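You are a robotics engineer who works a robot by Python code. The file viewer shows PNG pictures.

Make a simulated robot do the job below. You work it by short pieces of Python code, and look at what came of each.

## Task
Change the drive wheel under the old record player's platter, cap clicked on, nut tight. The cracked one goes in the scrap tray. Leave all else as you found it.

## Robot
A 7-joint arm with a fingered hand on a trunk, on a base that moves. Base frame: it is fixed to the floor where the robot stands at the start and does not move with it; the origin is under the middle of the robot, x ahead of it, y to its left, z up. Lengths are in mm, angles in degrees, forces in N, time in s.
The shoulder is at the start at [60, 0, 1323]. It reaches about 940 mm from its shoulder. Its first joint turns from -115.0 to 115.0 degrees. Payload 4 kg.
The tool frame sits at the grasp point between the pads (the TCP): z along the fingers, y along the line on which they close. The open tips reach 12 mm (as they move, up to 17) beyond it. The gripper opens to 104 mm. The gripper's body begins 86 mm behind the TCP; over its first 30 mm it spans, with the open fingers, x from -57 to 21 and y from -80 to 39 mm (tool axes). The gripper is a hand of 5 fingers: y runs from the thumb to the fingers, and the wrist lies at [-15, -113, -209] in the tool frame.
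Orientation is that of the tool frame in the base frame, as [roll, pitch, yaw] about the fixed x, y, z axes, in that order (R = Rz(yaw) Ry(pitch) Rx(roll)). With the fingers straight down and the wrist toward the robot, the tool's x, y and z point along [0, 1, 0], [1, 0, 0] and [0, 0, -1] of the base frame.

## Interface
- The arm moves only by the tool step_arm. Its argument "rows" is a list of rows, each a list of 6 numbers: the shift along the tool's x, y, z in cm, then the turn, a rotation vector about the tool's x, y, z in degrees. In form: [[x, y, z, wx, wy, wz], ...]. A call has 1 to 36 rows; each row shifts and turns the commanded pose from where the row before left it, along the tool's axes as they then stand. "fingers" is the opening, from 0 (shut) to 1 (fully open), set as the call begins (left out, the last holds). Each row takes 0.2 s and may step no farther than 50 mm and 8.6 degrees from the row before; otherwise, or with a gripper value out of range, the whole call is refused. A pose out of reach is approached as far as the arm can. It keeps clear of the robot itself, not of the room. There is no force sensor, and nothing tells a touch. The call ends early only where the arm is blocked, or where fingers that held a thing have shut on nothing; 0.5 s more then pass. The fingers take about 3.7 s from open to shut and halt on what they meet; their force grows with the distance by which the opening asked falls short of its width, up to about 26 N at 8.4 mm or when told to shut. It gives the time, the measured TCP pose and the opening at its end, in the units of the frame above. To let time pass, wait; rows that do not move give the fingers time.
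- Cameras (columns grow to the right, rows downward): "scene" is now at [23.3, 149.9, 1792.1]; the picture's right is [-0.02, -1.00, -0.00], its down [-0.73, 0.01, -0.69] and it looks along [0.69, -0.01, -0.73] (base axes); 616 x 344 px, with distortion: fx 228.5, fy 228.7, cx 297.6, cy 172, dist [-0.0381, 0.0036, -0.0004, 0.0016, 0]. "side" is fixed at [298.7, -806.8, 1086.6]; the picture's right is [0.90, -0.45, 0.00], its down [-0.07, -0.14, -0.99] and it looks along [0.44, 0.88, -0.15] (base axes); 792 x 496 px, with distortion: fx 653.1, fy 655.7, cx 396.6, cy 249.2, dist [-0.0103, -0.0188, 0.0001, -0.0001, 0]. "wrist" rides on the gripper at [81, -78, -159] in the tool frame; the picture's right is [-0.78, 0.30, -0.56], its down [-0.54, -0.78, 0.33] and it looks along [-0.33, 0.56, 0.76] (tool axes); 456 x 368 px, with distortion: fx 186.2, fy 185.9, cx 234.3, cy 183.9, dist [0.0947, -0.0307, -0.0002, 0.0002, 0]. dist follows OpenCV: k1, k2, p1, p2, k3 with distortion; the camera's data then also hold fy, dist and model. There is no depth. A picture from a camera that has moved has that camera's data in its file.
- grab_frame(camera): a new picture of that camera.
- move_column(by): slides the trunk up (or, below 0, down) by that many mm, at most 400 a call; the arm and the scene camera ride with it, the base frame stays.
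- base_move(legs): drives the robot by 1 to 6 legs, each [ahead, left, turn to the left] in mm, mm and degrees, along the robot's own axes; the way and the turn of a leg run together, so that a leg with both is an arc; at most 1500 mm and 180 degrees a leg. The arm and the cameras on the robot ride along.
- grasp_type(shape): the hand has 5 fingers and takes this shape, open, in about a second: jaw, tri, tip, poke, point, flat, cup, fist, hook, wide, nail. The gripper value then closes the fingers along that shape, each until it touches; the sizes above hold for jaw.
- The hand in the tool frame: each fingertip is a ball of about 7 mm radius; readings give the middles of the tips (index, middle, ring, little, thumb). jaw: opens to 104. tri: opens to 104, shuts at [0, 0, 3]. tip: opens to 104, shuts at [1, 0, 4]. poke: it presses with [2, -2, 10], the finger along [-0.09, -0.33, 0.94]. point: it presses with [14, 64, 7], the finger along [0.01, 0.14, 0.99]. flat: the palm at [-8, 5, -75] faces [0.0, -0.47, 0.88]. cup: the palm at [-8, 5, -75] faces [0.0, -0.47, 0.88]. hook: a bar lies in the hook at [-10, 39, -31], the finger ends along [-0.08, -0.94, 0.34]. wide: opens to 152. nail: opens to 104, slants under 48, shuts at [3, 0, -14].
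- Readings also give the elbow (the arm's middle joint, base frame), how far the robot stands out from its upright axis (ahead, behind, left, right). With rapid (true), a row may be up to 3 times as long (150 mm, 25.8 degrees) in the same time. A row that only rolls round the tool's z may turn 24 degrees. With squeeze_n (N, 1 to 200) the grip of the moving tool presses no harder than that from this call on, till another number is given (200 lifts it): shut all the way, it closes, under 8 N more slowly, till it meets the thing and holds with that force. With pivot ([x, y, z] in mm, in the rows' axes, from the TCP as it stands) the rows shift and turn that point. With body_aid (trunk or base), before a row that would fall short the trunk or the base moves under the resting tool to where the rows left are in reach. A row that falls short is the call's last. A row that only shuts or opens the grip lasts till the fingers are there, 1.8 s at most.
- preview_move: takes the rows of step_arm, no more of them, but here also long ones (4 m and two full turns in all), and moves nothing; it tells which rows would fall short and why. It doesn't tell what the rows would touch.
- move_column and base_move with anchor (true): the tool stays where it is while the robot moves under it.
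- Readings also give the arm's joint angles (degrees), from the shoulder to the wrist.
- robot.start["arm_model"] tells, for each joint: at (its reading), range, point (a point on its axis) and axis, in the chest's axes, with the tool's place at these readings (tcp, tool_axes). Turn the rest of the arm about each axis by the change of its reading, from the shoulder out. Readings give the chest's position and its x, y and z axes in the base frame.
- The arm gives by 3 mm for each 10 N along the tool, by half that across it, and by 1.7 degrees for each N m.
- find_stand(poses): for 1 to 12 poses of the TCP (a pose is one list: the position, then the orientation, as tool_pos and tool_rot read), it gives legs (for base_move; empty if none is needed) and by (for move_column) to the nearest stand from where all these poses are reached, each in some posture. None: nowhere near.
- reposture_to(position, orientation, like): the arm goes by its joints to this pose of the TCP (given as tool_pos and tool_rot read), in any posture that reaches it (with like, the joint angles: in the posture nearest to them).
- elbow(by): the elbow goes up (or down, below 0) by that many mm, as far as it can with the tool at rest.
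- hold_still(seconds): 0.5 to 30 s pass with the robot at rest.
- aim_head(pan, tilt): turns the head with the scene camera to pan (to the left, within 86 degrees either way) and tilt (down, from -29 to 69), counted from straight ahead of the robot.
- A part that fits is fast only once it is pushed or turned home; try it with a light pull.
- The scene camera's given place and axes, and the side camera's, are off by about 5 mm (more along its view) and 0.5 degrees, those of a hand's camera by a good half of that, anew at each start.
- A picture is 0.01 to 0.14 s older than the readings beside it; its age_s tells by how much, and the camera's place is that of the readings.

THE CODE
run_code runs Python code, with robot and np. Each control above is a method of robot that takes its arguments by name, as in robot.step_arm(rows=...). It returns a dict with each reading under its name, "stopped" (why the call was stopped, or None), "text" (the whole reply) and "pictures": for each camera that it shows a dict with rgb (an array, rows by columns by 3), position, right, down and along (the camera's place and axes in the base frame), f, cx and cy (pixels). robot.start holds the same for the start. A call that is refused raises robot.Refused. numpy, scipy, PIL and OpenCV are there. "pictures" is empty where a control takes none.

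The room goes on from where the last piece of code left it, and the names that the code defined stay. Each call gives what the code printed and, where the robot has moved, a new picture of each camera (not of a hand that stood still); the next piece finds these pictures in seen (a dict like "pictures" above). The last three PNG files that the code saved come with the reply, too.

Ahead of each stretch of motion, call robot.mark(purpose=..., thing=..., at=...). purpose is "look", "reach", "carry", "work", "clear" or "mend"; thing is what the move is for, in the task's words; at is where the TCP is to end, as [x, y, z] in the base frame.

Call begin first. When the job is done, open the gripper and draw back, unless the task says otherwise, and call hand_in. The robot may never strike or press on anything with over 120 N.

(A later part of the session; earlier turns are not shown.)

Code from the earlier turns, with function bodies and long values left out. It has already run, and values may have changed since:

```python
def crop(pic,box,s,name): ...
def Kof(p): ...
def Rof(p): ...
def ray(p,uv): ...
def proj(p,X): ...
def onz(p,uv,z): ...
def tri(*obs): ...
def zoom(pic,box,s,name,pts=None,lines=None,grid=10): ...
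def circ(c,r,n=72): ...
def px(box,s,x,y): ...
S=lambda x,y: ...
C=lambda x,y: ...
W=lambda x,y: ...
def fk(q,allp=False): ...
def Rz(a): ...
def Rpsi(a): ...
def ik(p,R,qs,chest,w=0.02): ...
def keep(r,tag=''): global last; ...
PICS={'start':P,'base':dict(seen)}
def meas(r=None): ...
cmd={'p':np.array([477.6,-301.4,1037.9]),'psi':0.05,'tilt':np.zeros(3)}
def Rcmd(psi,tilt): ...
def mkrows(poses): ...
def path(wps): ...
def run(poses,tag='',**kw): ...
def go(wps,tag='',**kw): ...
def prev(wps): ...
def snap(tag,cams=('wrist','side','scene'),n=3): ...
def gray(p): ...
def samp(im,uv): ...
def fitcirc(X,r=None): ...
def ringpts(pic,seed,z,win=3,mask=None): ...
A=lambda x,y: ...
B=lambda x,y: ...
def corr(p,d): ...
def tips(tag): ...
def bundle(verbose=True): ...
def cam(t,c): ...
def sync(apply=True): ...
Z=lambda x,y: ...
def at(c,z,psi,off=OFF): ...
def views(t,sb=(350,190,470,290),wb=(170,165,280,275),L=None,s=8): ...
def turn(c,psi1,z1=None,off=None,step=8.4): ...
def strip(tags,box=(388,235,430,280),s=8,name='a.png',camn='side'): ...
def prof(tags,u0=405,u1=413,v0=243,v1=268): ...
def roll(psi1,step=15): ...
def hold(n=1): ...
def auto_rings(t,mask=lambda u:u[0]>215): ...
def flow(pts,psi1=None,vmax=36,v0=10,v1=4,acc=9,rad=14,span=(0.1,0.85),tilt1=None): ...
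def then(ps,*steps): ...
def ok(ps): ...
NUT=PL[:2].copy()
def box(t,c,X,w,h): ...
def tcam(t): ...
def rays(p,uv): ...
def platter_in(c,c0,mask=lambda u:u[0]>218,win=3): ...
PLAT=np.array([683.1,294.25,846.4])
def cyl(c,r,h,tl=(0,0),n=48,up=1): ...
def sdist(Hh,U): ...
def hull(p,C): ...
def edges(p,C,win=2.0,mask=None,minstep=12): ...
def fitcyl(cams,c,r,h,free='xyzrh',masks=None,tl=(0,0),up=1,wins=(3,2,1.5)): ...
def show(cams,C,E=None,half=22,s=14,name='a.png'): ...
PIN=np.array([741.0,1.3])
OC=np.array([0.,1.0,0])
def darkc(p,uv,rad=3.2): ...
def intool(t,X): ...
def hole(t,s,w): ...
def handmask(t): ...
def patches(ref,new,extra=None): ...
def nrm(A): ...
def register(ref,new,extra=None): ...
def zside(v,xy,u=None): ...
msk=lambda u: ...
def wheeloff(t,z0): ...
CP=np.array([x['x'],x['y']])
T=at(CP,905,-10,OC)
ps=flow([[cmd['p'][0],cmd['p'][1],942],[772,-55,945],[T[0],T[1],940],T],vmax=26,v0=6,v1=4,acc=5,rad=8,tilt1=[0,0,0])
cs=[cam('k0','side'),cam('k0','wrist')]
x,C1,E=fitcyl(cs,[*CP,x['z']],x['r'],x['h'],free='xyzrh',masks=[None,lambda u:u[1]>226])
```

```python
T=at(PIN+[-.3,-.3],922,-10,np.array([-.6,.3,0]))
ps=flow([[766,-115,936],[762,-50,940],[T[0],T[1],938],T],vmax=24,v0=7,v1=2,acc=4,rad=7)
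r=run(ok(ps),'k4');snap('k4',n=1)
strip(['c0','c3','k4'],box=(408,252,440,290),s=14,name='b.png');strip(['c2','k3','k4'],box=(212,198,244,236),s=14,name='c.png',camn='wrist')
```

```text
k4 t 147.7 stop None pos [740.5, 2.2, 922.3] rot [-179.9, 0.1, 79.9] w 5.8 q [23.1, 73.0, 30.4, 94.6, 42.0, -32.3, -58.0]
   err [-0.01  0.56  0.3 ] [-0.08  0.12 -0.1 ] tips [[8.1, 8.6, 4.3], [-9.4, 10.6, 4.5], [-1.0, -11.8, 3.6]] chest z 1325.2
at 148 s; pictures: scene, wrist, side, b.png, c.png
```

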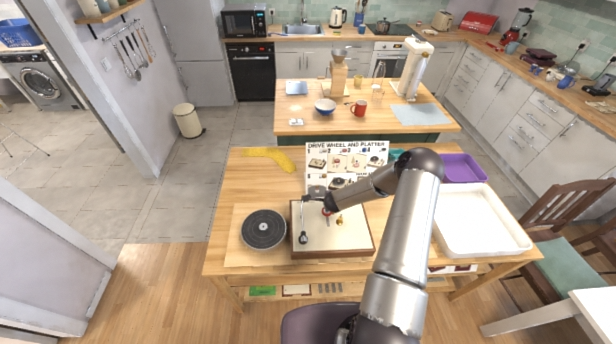

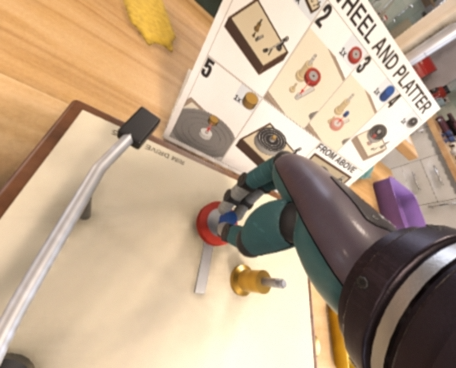

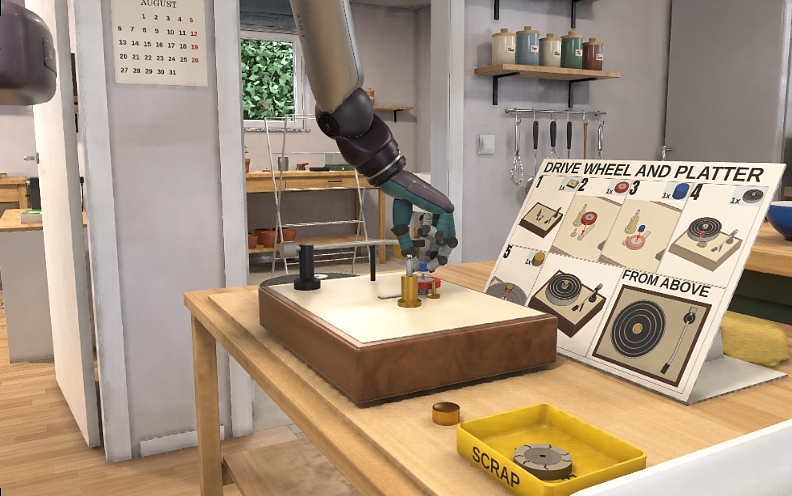

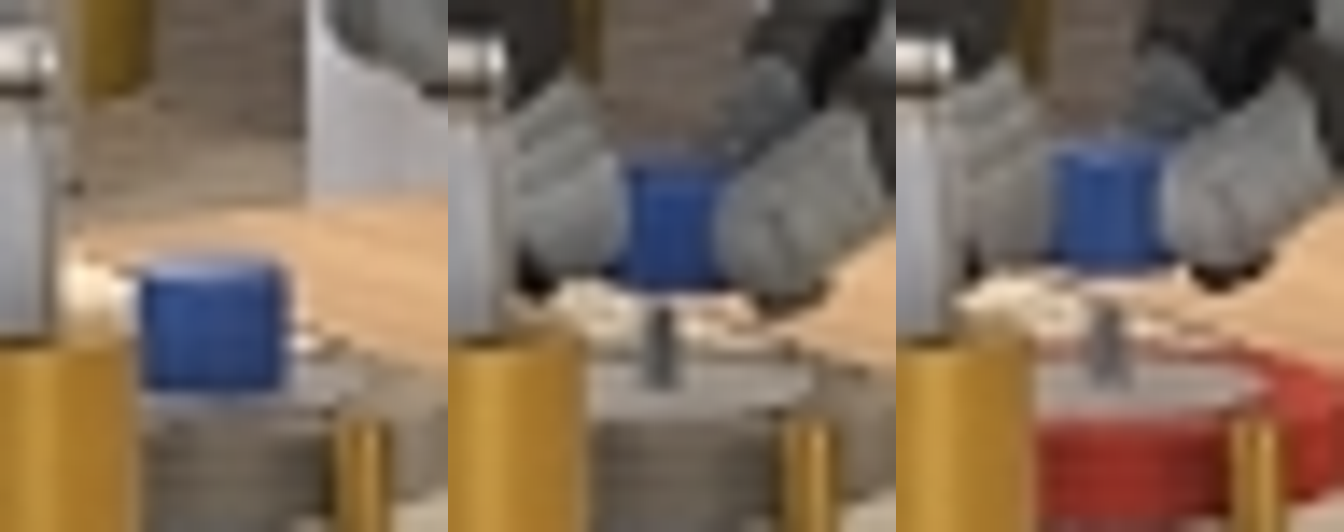

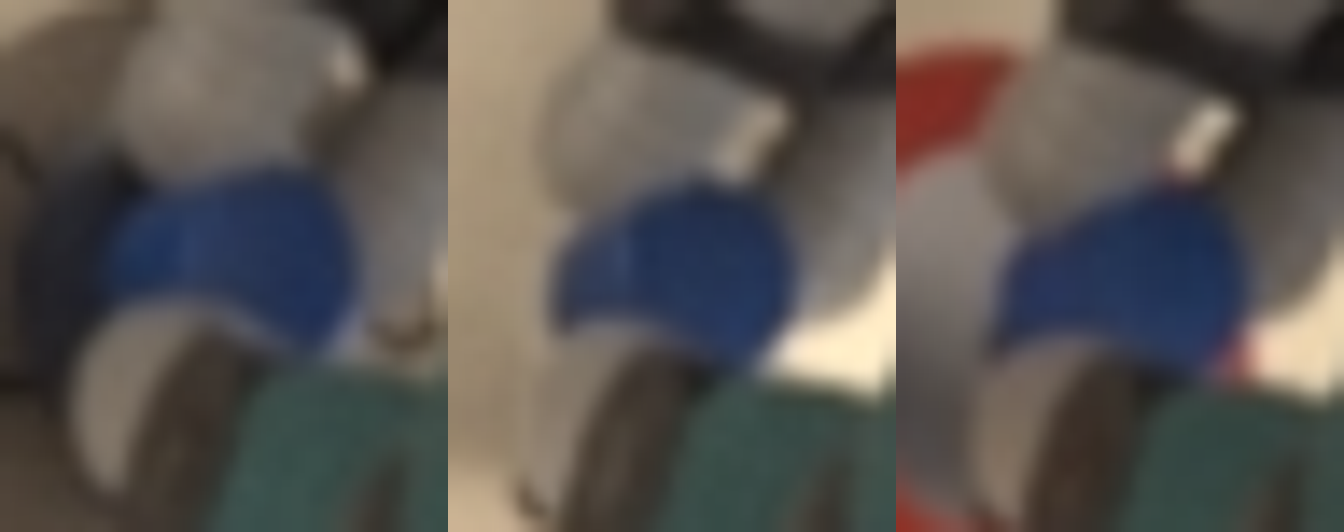

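```python
c=cam('v10','wrist')
xr,_,_=fitcyl([c],[*PIN,898.7],25,9,free='xy',masks=[lambda u:u[0]>210 and u[1]>232],wins=(2,1.5,1.2))
xh,_,_=fitcyl([c],[*PIN,899.1],16.3,.01,free='xyr',wins=(2,1.5,1.2))
n=register('v10','k4');n2=register('c1','k4')
xw,Cw,Ew=fitcyl([n],[xr['x'],xr['y'],898.7],25,9,free='xy',masks=[lambda u:u[0]>215],wins=(2,1.5,1.2))
def blue(p):
    q=dict(p);a=p['rgb'].astype(float);q['rgb']=np.repeat(np.clip(a[...,:1]*2,0,255),3,2).astype(np.uint8);return q
for t in ('c0','k4'): print(PICS[t]['side']['rgb'][258:283,421:425,0].mean(1).round())
print('ref c1');xc,Cc,Ec=fitcyl([cam('c1','wrist')],[*PIN,911.1],7.5,11.7,free='xyr',wins=(2,1.5,1.2))
zt=zside(262.3,PIN);print(zt,zside(270.7,PIN))
mk=lambda u:(u[1]>220.3 and u[0]<233.5)
xk,Ck,Ek=fitcyl([n2],[*PIN,923.3],xc['r'],11.7,free='xy',masks=[mk],wins=(2,1.5,1.2))
xk2,_,_=fitcyl([n2],[*PIN,923.3],xc['r'],11.7,free='xyab',masks=[mk],wins=(2,1.5,1.2))
xk3,_,_=fitcyl([n],[*PIN,923.3],xc['r'],11.7,free='xy',masks=[mk],wins=(2,1.5,1.2))
show([cam('k4','side'),n2],Ck,[np.zeros((0,2)),Ek[0]],half=16,s=20);show([cam('c1','side'),cam('c1','wrist')],Cc,[np.zeros((0,2)),Ec[0]],half=16,s=20,name='b.png')
```

```text
{'x': 740.14, 'y': -0.29, 'z': 898.7, 'r': 25.0, 'h': 9.0, 'a': 0.0, 'b': 0.0} mad 0.12 [107]
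{'x': 740.28, 'y': -0.24, 'z': 899.1, 'r': 16.41, 'h': 0.01, 'a': 0.0, 'b': 0.0} mad 0.07 [86]
k4 n 28 134 d [ 0.09 -0.47 -1.05 -0.07 -0.01 -0.11] med 0.057
k4 n 28 149 d [ 0.09 -1.34  0.54 -0.01  0.04 -0.15] med 0.057
{'x': 740.25, 'y': -0.37, 'z': 898.7, 'r': 25.0, 'h': 9.0, 'a': 0.0, 'b': 0.0} mad 0.06 [65]
[107. 108. 112. 118. 132. 146. 148. 156. 155. 188. 202. 189. 157. 133.  68.  51.  50.  51.  47.  47.  44.  43.  95. 109. 106.]
[102.  94.  90.  98.  96.  79.  50.  49.  50.  50.  50.  52.  54.  96. 203. 168. 144. 139. 114. 113. 119. 134. 162. 169. 149.]
ref c1
{'x': 741.58, 'y': -0.11, 'z': 911.1, 'r': 7.89, 'h': 11.7, 'a': 0.0, 'b': 0.0} mad 0.12 [53]
923.6350427445531 911.4627043429563
{'x': 740.92, 'y': -0.08, 'z': 923.3, 'r': 7.89, 'h': 11.7, 'a': 0.0, 'b': 0.0} mad 0.16 [37]
{'x': 741.58, 'y': -1.03, 'z': 923.3, 'r': 7.89, 'h': 11.7, 'a': 8.25, 'b': 6.83} mad 0.15 [36]
{'x': 739.56, 'y': -0.08, 'z': 923.3, 'r': 7.89, 'h': 11.7, 'a': 0.0, 'b': 0.0} mad 0.14 [35]
at 148 s; pictures: a.png, b.png
```

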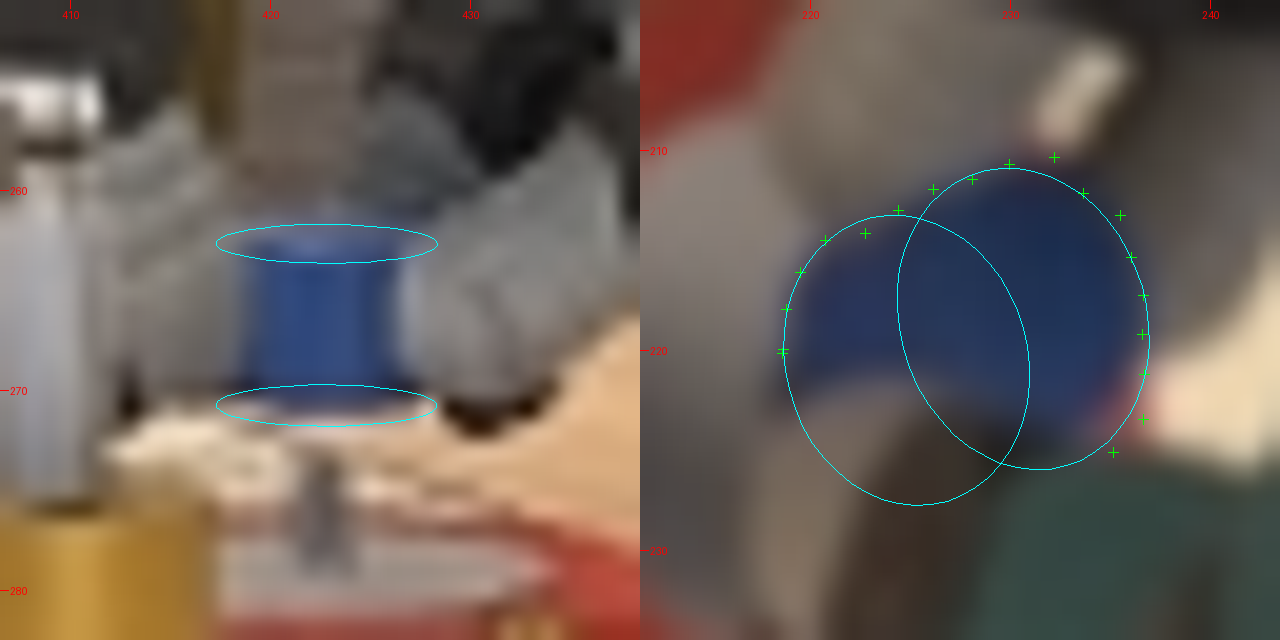

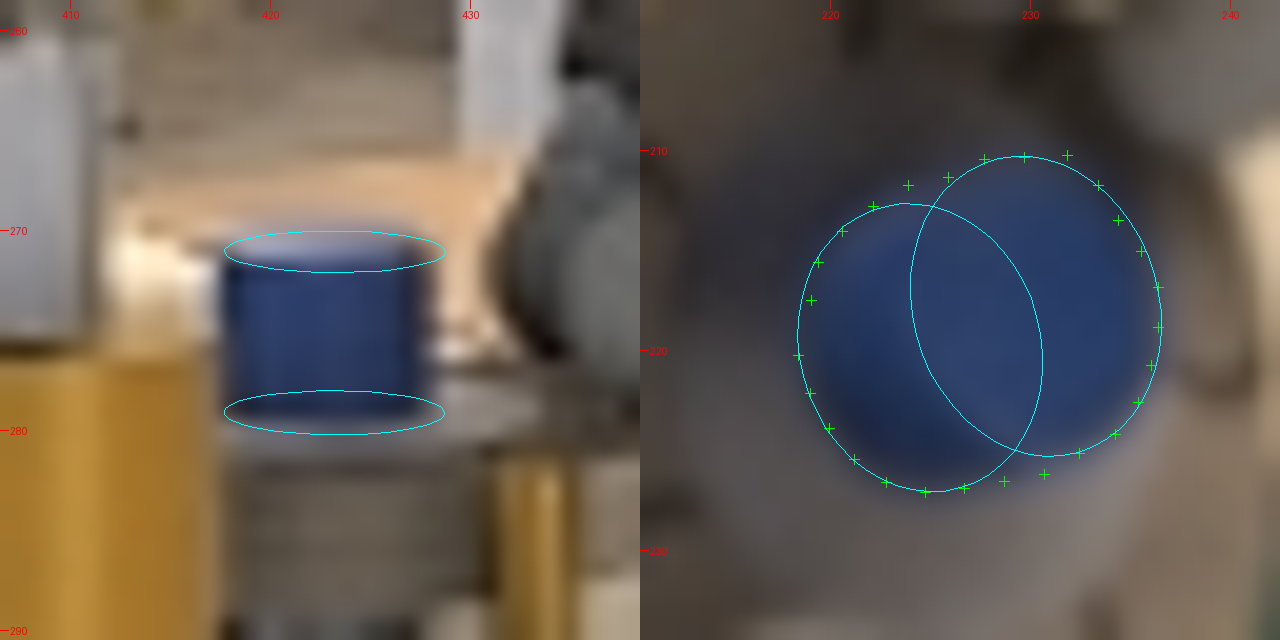

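```python
K4=cmd['p'].copy()
r=go([(K4+[.65,-.15,-2.5],None,3),(K4+[.65,-.15,-8],None,1.4)],'k5');snap('k5',n=1)
for t in ('c0','k4','k5'): print(PICS[t]['side']['rgb'][258:283,421:425,0].mean(1).round())
strip(['c0','k4','k5'],box=(408,252,440,290),s=14,name='b.png');strip(['c2','k4','k5'],box=(212,198,244,236),s=14,name='c.png',camn='wrist')
```

```text
k5 t 149.0 stop None pos [740.5, 1.4, 913.4] rot [-179.9, 0.1, 79.8] w 5.9 q [23.5, 74.5, 30.9, 93.6, 41.5, -32.7, -58.7]
   err [-0.66 -0.09 -0.6 ] [-0.08  0.12 -0.2 ] tips [[8.7, 8.4, 4.3], [-9.4, 10.6, 4.5], [0.1, -12.0, 3.1]] chest z 1325.1
[107. 108. 112. 118. 132. 146. 148. 156. 155. 188. 202. 189. 157. 133.  68.  51.  50.  51.  47.  47.  44.  43.  95. 109. 106.]
[102.  94.  90.  98.  96.  79.  50.  49.  50.  50.  50.  52.  54.  96. 203. 168. 144. 139. 114. 113. 119. 134. 162. 169. 149.]
[111. 112. 114. 116. 128. 137. 126. 118. 103. 113.  92.  59.  45.  45.  44.  44.  44.  43.  47.  72.  80.  92. 115. 124. 122.]
at 149 s; pictures: scene, wrist, side, b.png, c.png
```

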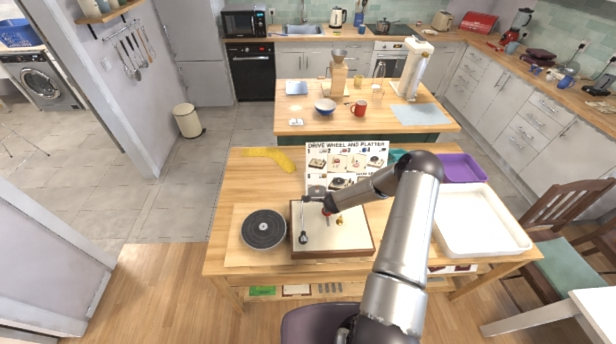

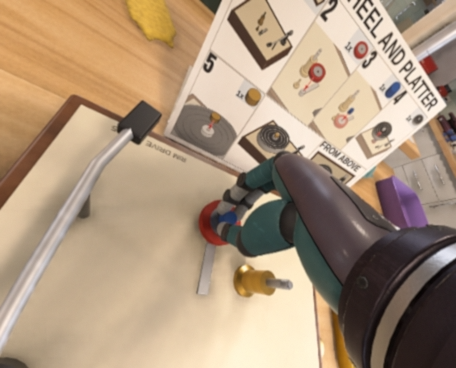

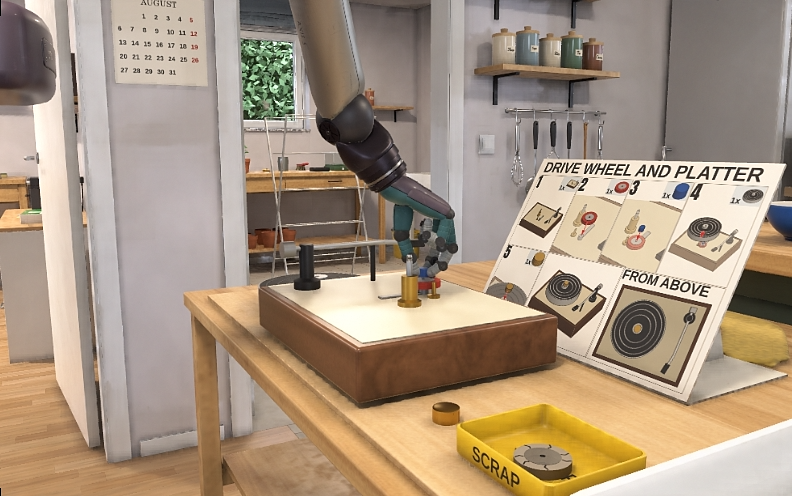

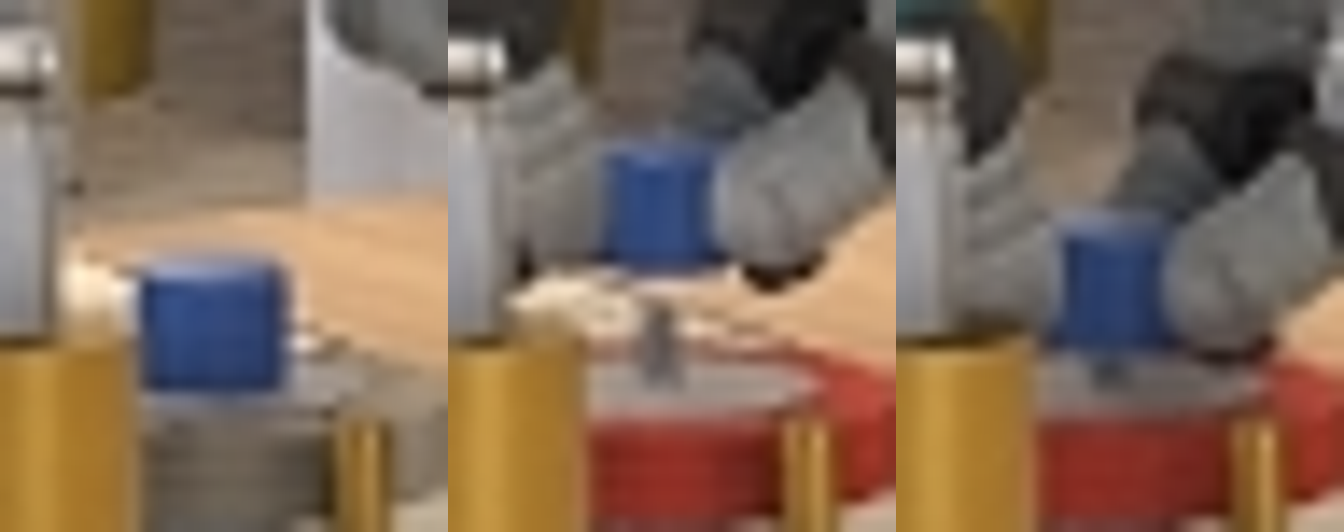

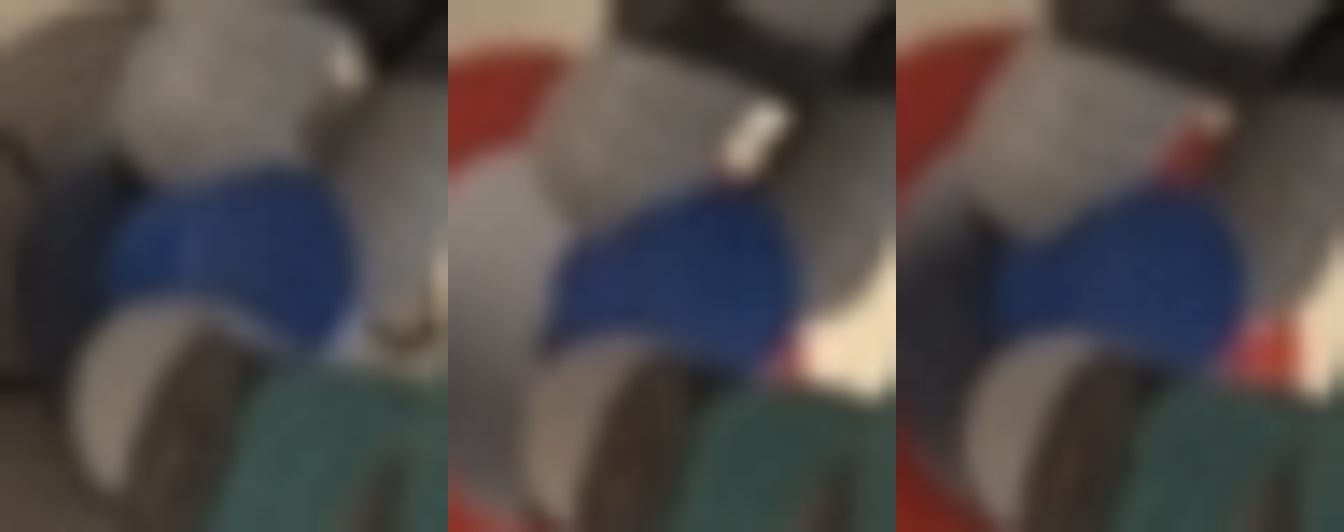

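```python
robot.mark(purpose='work',thing='cap',at=[*PIN,909])
r=go([(K4+[.65,-.15,-13],None,1.7)],'k6');snap('k6',n=1)
for t in ('c0','c2','k5','k6'): print(PICS[t]['side']['rgb'][264:283,421:425,0].mean(1).round())
strip(['c2','k5','k6'],box=(408,252,440,290),s=14,name='b.png');strip(['c2','k5','k6'],box=(212,198,244,236),s=14,name='c.png',camn='wrist')
```

```text
k6 t 150.0 stop None pos [741.6, 1.0, 910.4] rot [-179.9, 0.0, 79.8] w 5.8 q [23.5, 75.1, 30.9, 93.3, 41.0, -32.8, -58.4]
   err [ 0.44 -0.49  1.4 ] [ 0.02  0.1  -0.2 ] tips [[8.7, 8.4, 4.3], [-9.4, 9.5, 2.9], [0.1, -12.0, 3.1]] chest z 1325.7
[148. 156. 155. 188. 202. 189. 157. 133.  68.  51.  50.  51.  47.  47.  44.  43.  95. 109. 106.]
[148. 155. 154. 175. 166. 145. 133. 119.  52.  39.  37.  36.  36.  34.  34.  32.  75.  83.  68.]
[126. 118. 103. 113.  92.  59.  45.  45.  44.  44.  44.  43.  47.  72.  80.  92. 115. 124. 122.]
[146. 144. 128. 130. 127. 116. 110.  64.  43.  42.  42.  39.  39.  39.  36.  72.  90.  97. 112.]
at 150 s; pictures: scene, wrist, side, b.png, c.png
```

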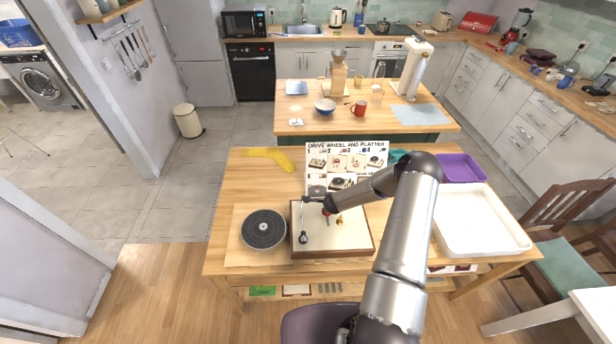

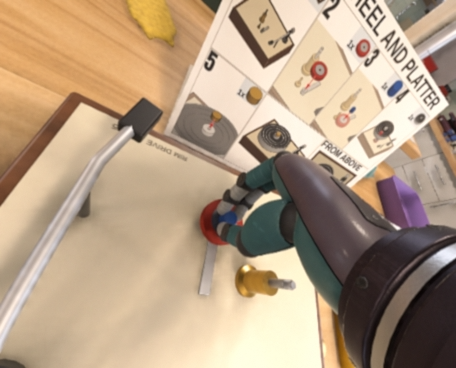

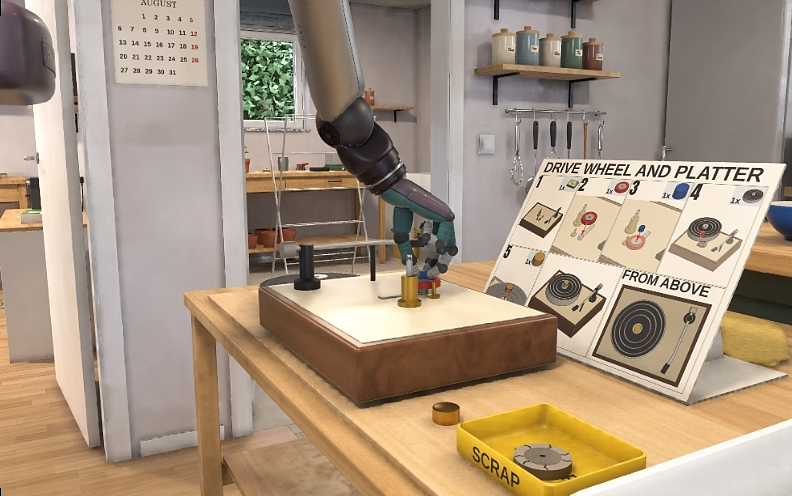

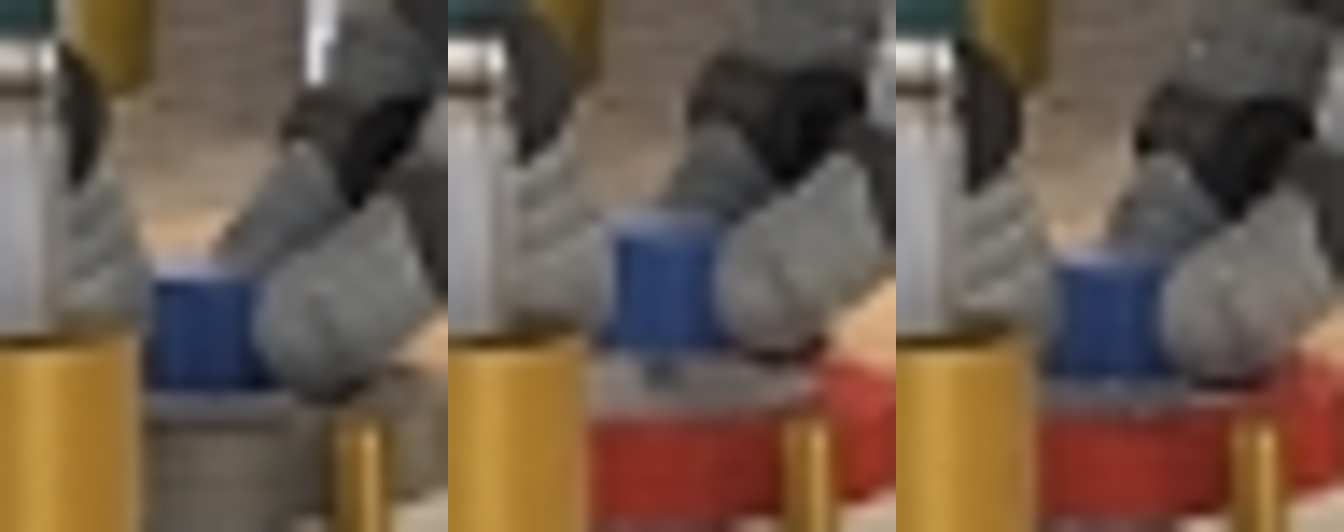

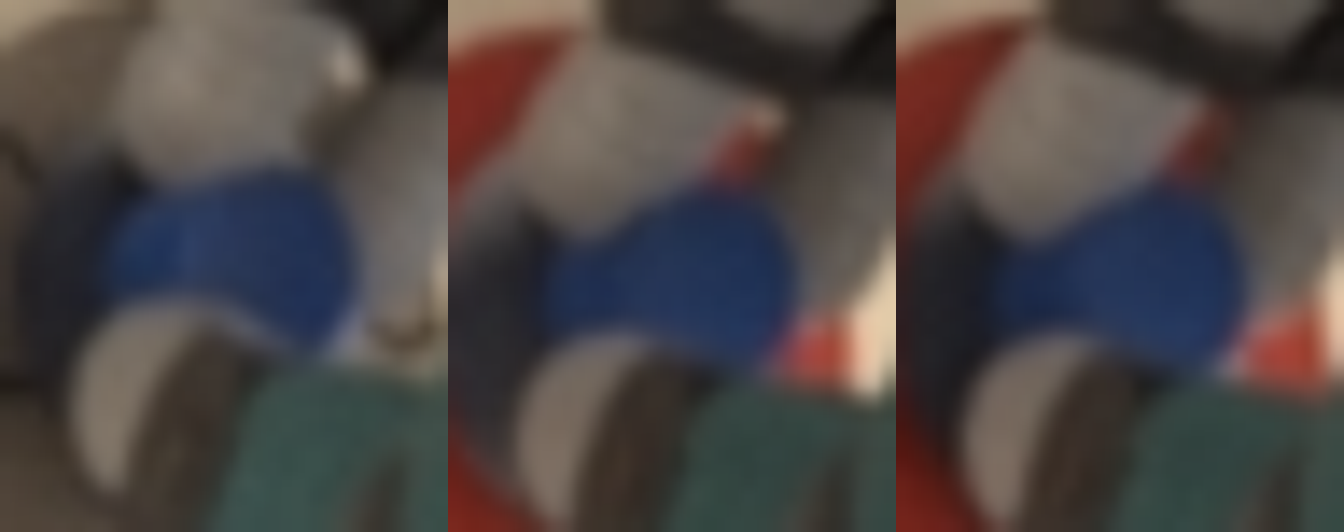

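```python
r=run(then(hold(),[0,0,6],[0,0,7],[-1.3,.2,5]),'k7',fingers=0.2);snap('k7',n=1);sync(False)
K7=cmd['p'].copy()
r=run(then(hold(),[0,0,-3],[0,0,-2.5],[0,0,-2.5],[0,0,-2],[0,0,-2]),'k8',fingers=0.0,squeeze_n=200);snap('k8',n=1)
for t in ('c0','c2','k6','k7','k8'): print(PICS[t]['side']['rgb'][264:283,421:425,0].mean(1).round())
strip(['c0','k7','k8'],box=(408,252,440,290),s=14,name='b.png');strip(['k7','k8'],box=(200,190,250,245),s=12,name='c.png',camn='wrist')
```

```text
k7 t 152.0 stop None pos [740.6, 2.5, 926.2] rot [-179.9, 0.0, 79.9] w 20.2 q [23.3, 72.4, 30.8, 95.0, 42.6, -32.3, -58.6]
   err [ 0.74  0.81 -0.8 ] [ 0.02  0.1  -0.1 ] tips [[9.0, 17.4, 3.1], [-9.7, 17.0, 3.9], [0.7, -18.9, 3.3]] chest z 1325.8
sync [ 0.2   0.12 -0.46] [0.23 0.49 0.5 ]
k8 t 154.5 stop None pos [738.6, 2.4, 919.9] rot [-180.0, -0.1, 79.9] w 0.0 q [23.2, 73.5, 30.6, 94.2, 41.9, -32.2, -58.3]
   err [-1.26  0.71  4.9 ] [ 0.1  -0.02 -0.1 ] tips [[11.1, 0.5, 1.7], [-9.6, -1.9, 2.3], [0.5, 1.5, 0.2]] chest z 1326.4
[148. 156. 155. 188. 202. 189. 157. 133.  68.  51.  50.  51.  47.  47.  44.  43.  95. 109. 106.]
[148. 155. 154. 175. 166. 145. 133. 119.  52.  39.  37.  36.  36.  34.  34.  32.  75.  83.  68.]
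[146. 144. 128. 130. 127. 116. 110.  64.  43.  42.  42.  39.  39.  39.  36.  72.  90.  97. 112.]
[149. 156. 154. 180. 188. 156. 125.  70.  50.  48.  47.  46.  44.  46.  45.  67. 112. 121. 134.]
[158. 149. 144. 134. 126. 116. 111.  82.  52.  49.  44.  40.  40.  38.  39.  37. 102. 130. 148.]
at 155 s; pictures: scene, wrist, side, b.png, c.png
```

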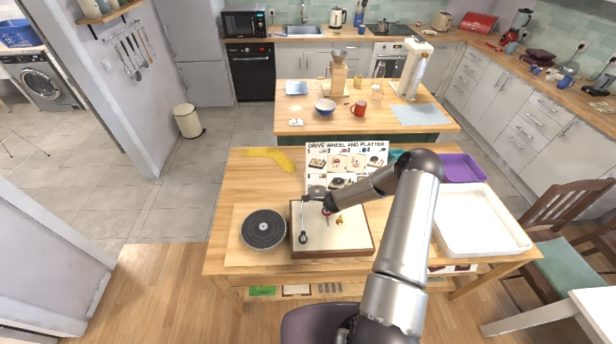

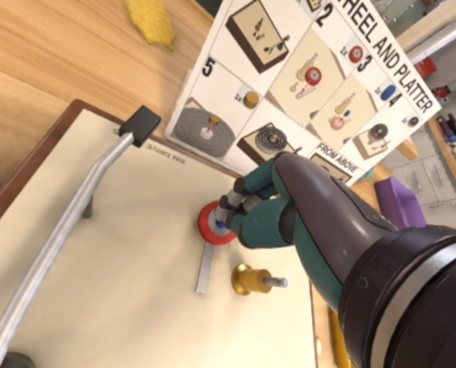

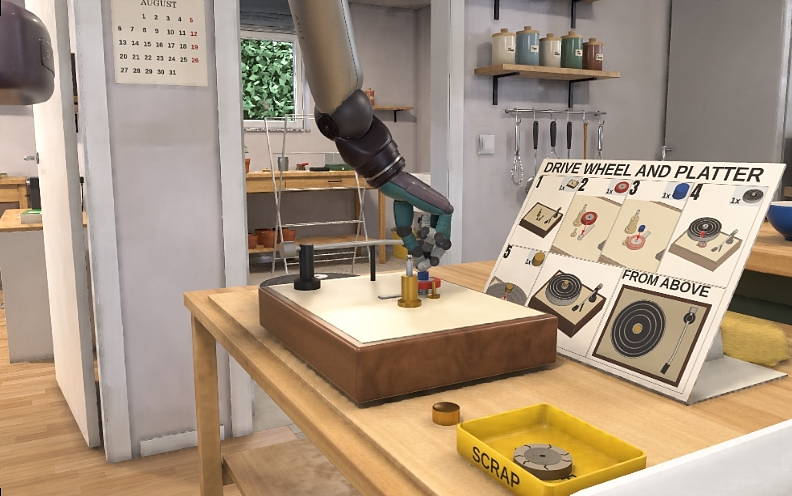

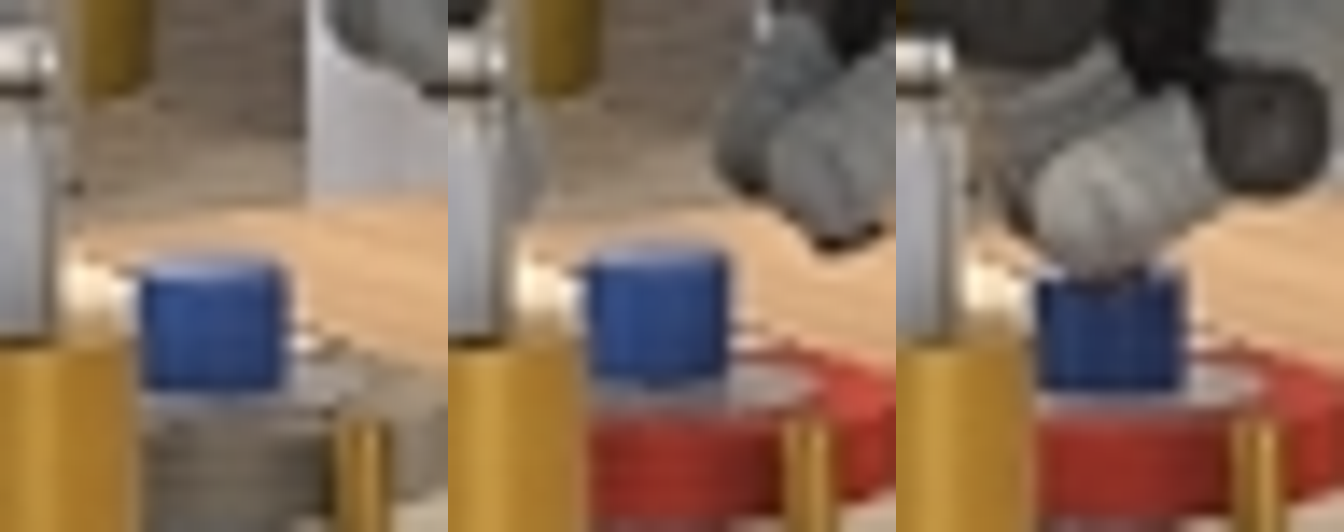

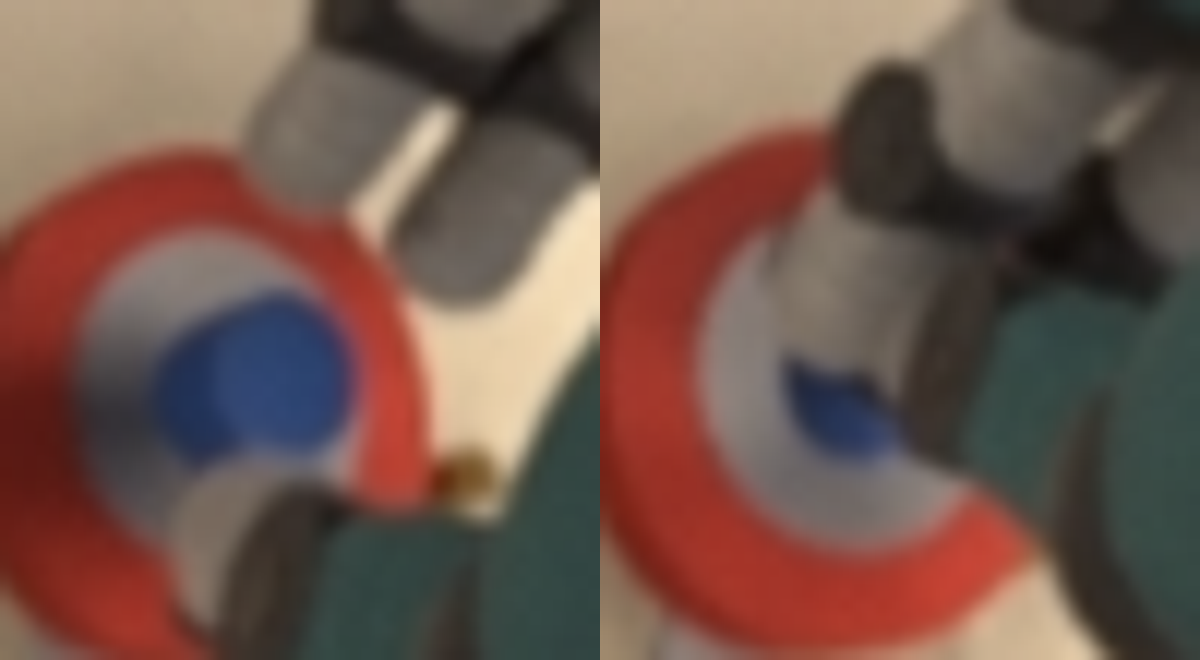

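```python
r=go([(K7+[0,0,-2],None,5)],'k9');sync()
r=run(hold()+path([([740.6,1.5,912.6],None,4.5)]),'k10',fingers=0.24);snap('k10',n=1)
r=run(then(hold(2),[0,0,.8],[0,0,.8]),'k11',fingers=0.0,squeeze_n=5);snap('k11',n=1)
for t in ('c0','c1','k7','k10','k11'): print(PICS[t]['side']['rgb'][264:283,421:425,0].mean(1).round())
strip(['c1','k10','k11'],box=(408,252,440,290),s=14,name='b.png');strip(['k10','k11'],box=(200,190,250,245),s=12,name='c.png',camn='wrist')
```

```text
k9 t 155.6 stop None pos [741.2, 1.7, 924.6] rot [-179.9, 0.0, 79.8] w 0.0 q [23.2, 72.6, 30.5, 94.8, 42.3, -32.2, -58.2]
   err [ 1.34  0.01 -0.4 ] [ 0.02  0.1  -0.2 ] tips [[8.1, 4.8, 3.8], [-10.0, -1.8, 0.6], [-0.2, 1.4, -0.2]] chest z 1326.4
sync [ 0.59 -0.02 -0.36] [0.7  0.05 0.24]
k10 t 157.5 stop None pos [741.3, 2.1, 912.8] rot [-179.9, 0.1, 79.8] w 24.7 q [23.6, 74.6, 31.0, 93.7, 41.0, -32.9, -58.3]
   err [0.7 0.6 0.2] [-0.08  0.12 -0.2 ] tips [[7.6, 19.0, 4.1], [-9.2, 20.2, 4.2], [-0.8, -20.0, 2.1]] chest z 1325.9
k11 t 159.5 stop None pos [741.4, 2.6, 913.1] rot [-179.9, 0.1, 79.9] w 10.0 q [23.6, 74.6, 31.0, 93.8, 41.1, -32.9, -58.4]
   err [ 0.8  1.1 -1.1] [-0.08  0.12 -0.1 ] tips [[9.1, 10.1, 3.7], [-9.6, 11.1, 4.5], [0.8, -14.0, 2.9]] chest z 1325.9
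[148. 156. 155. 188. 202. 189. 157. 133.  68.  51.  50.  51.  47.  47.  44.  43.  95. 109. 106.]
[148. 156. 156. 187. 201. 189. 158. 132.  58.  46.  45.  46.  43.  42.  41.  39.  88.  96.  73.]
[149. 156. 154. 180. 188. 156. 125.  70.  50.  48.  47.  46.  44.  46.  45.  67. 112. 121. 134.]
[148. 156. 155. 186. 200. 188. 158. 138.  58.  44.  43.  44.  40.  40.  38.  35.  96. 118. 112.]
[146. 148. 141. 146. 141. 124. 128. 120.  62.  44.  44.  45.  42.  41.  41.  41.  80. 104. 107.]
at 160 s; pictures: scene, wrist, side, b.png, c.png
```

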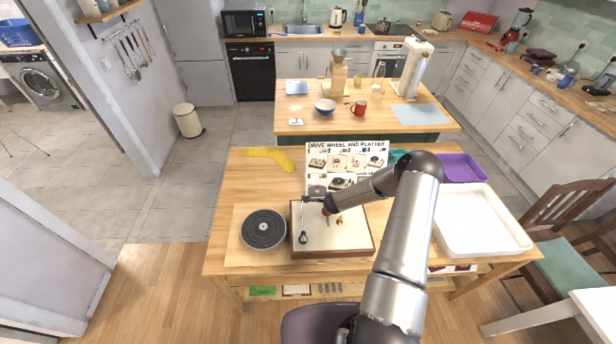

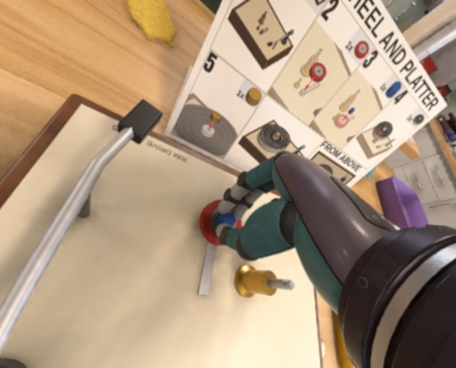

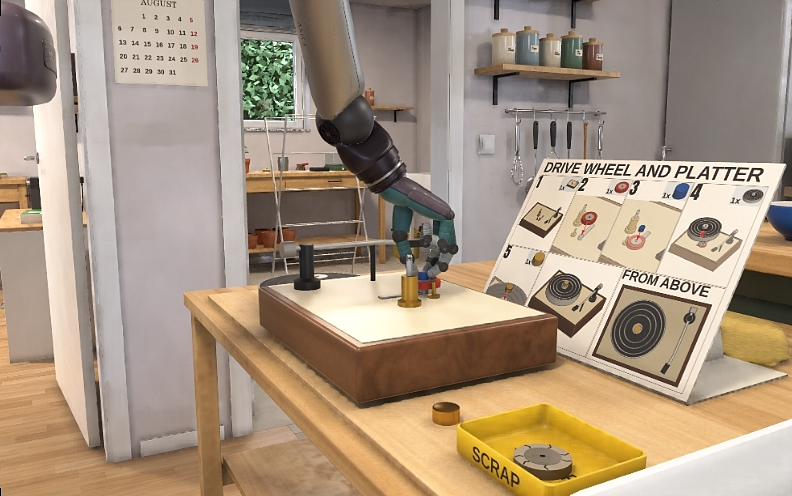

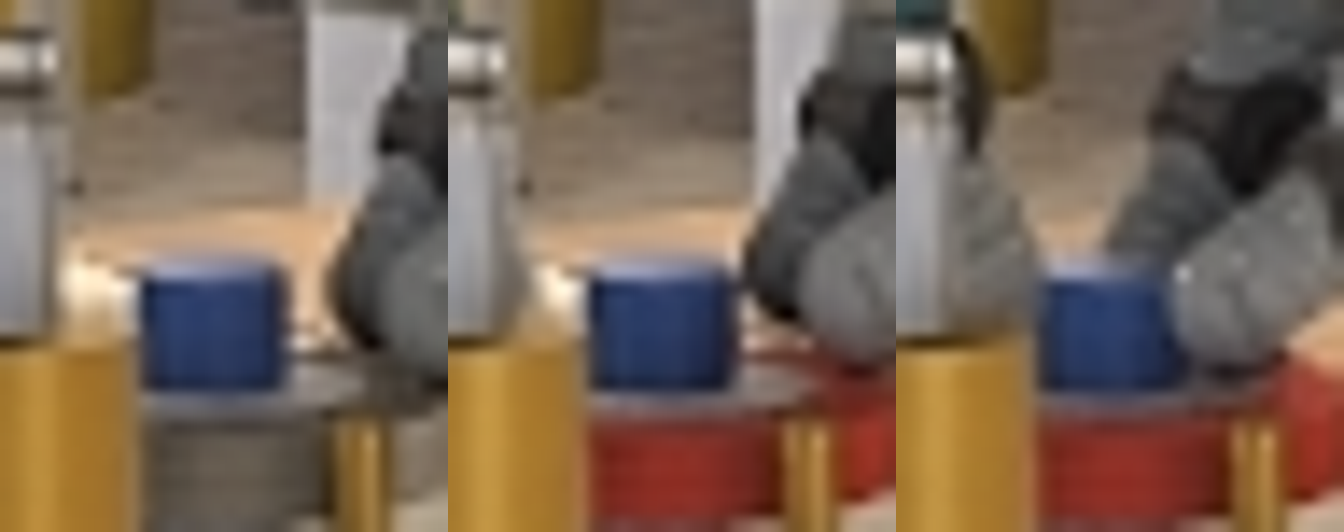

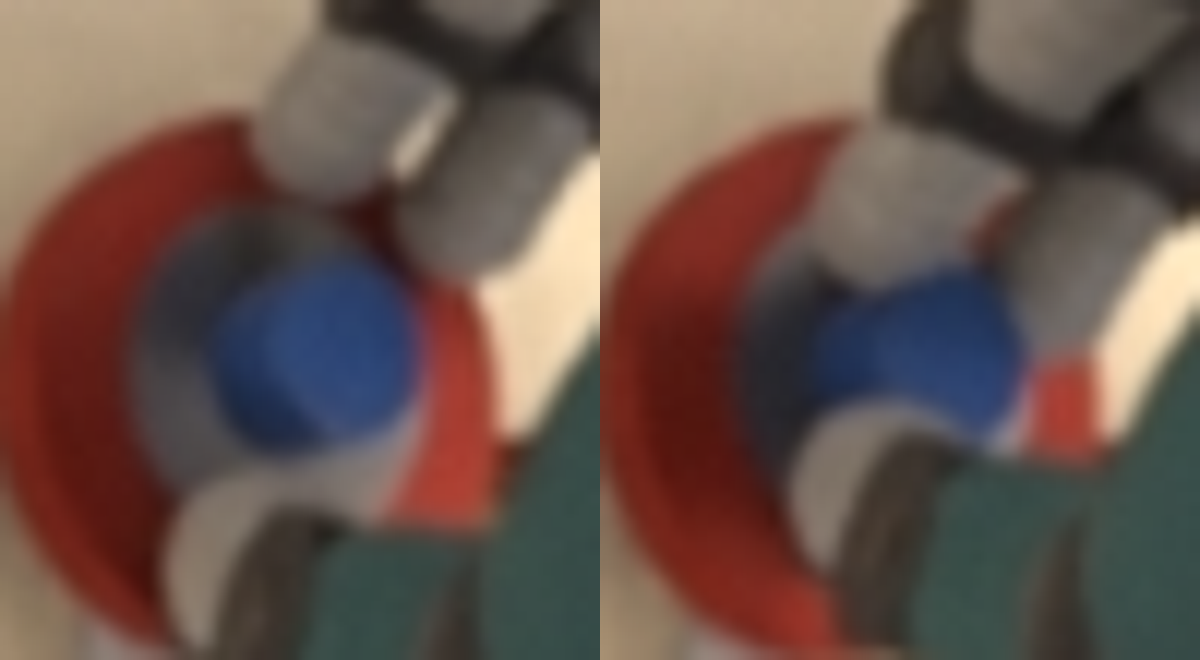

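```python
def offplat(u,w): return np.hypot((u[0]-195)/98,(u[1]-242)/115)<1 or np.hypot((w[0]-195)/98,(w[1]-242)/115)<1
def tcp_of(c):
    k=tcam('p1');R=Rof(c)@Rof(k).T;return c['position']-R@k['position'],R
print('p1',tcp_of(cam('p1','wrist'))[0],platter_in(cam('p1','wrist'),[*NUT,925.9])[0])
RP={}
for t,zc in (('p0',955.08),('p2',936.4),('p3',948.4),('p4',1020)):
    n=RP[t]=register('p1',t,offplat);p,R=tcp_of(n);print('  ',t,p,p[2]-zc,platter_in(n,[*NUT,925.9 if t=='p0' else p[2]-11])[0])
strip(['p1','p2','p3','p4'],box=(200,180,260,260),s=6,name='c.png',camn='wrist')
```

```text
p1 [689.75 -52.13 936.6 ] [689.72 -52.24 925.66   0.05  -0.1 ]
p0 n 12 128 d [-0.6   1.52 -0.9  -0.   -0.1  -0.07] med 0.077
   p0 [690.41 -53.23 956.23] 1.1541789735587145 [689.58 -52.38 926.     0.15  -0.06]
p2 n 13 124 d [-0.06 -0.    0.03 -0.    0.01  0.  ] med 0.033
   p2 [689.82 -51.98 936.13] -0.27304630397293295 [689.64 -52.17 925.67   0.24   0.07]
p3 n 12 129 d [ 0.69  0.04 -0.17 -0.02 -0.01  0.01] med 0.063
   p3 [689.5  -52.62 948.54] 0.1380264829050475 [689.42 -52.69 937.48   1.45   0.28]
p4 n 8 117 d [ 0.29  1.45 -1.93  0.04 -0.14  0.04] med 0.122
   p4 [ 689.82  -52.61 1020.83] 0.8272753482984854 [ 689.73  -53.7  1009.46    0.37    1.12]
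at 160 s; pictures: c.png
```

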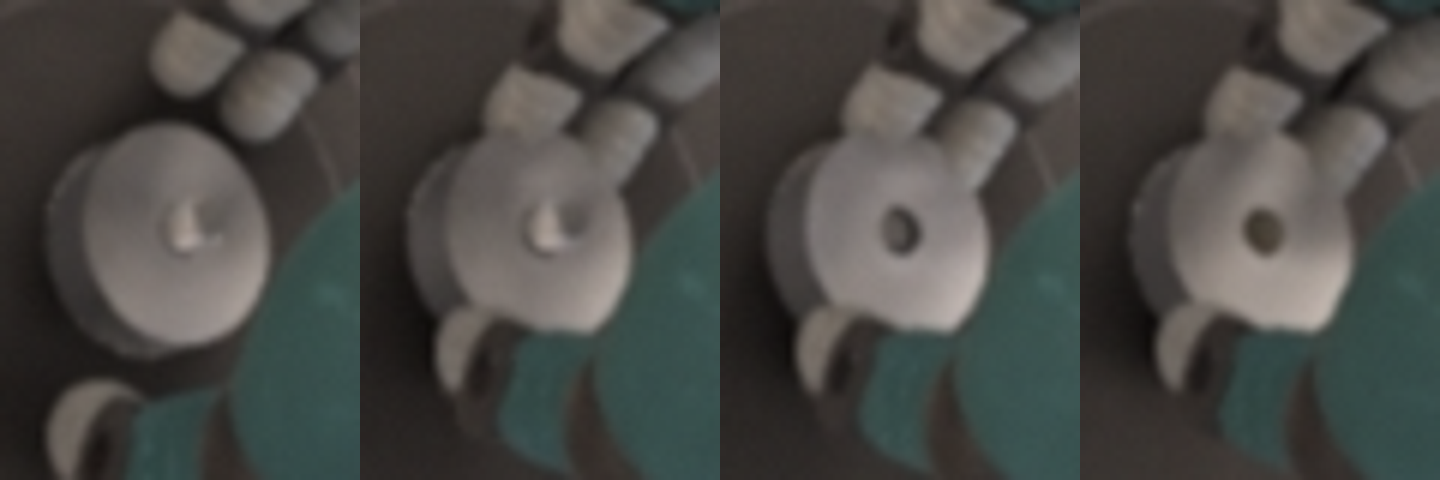

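```python
robot.mark(purpose='clear',thing='cap',at=[741,1.5,985])
r=run(hold(),'k12',fingers=0.27);snap('k12',n=1);sync()
robot.mark(purpose='reach',thing='platter',at=[PLAT[0],PLAT[1],857.5])
ps=flow([[741,1.5,985],[715,160,990],[PLAT[0],PLAT[1],975],[PLAT[0]-.3,PLAT[1],877]],vmax=36,v0=8,v1=5,acc=8,rad=14)
r=run(ok(ps),'q0',fingers=0.52,squeeze_n=200);snap('q0',n=1);sync(False)
x,e,n=platter_in(tcam('q0'),[0,0,31]);print(x,e,n)
for t in ('c0','k10','q0'): print(PICS[t]['side']['rgb'][264:283,421:425,0].mean(1).round())
strip(['p5','q0'],box=(395,250,445,310),s=12,name='b.png')
```

```text
k12 t 161.1 stop None pos [740.6, 2.1, 914.3] rot [-179.9, 0.0, 79.9] w 28.6 q [23.6, 74.5, 31.0, 93.8, 41.2, -32.8, -58.4]
   err [0.  0.6 0.1] [ 0.02  0.1  -0.1 ] tips [[8.8, 21.4, 3.8], [-9.8, 20.0, 3.1], [-0.2, -21.6, 3.2]] chest z 1325.9
sync [0.06 0.24 0.28] [0.58 0.33 0.21]
q0 t 165.6 stop None pos [684.1, 294.4, 877.6] rot [-179.9, 0.1, 79.9] w 53.1 q [-13.9, 84.1, 35.4, 80.1, 62.3, -51.4, -53.0]
   err [1.3  0.15 0.6 ] [-0.08  0.12 -0.1 ] tips [[9.0, 33.8, 3.6], [-8.7, 34.4, 3.5], [-0.3, -35.7, 2.5]] chest z 1325.0
sync [ 0.83  0.37 -0.5 ] [0.46 0.33 0.45]
[-0.19 -0.1  29.85 -0.08  0.17] 0.00812158134580443 112
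[148. 156. 155. 188. 202. 189. 157. 133.  68.  51.  50.  51.  47.  47.  44.  43.  95. 109. 106.]
[148. 156. 155. 186. 200. 188. 158. 138.  58.  44.  43.  44.  40.  40.  38.  35.  96. 118. 112.]
[147. 155. 155. 190. 209. 198. 162. 139.  75.  56.  55.  54.  50.  49.  48.  45. 112. 144. 154.]
at 166 s; pictures: scene, wrist, side, b.png
```

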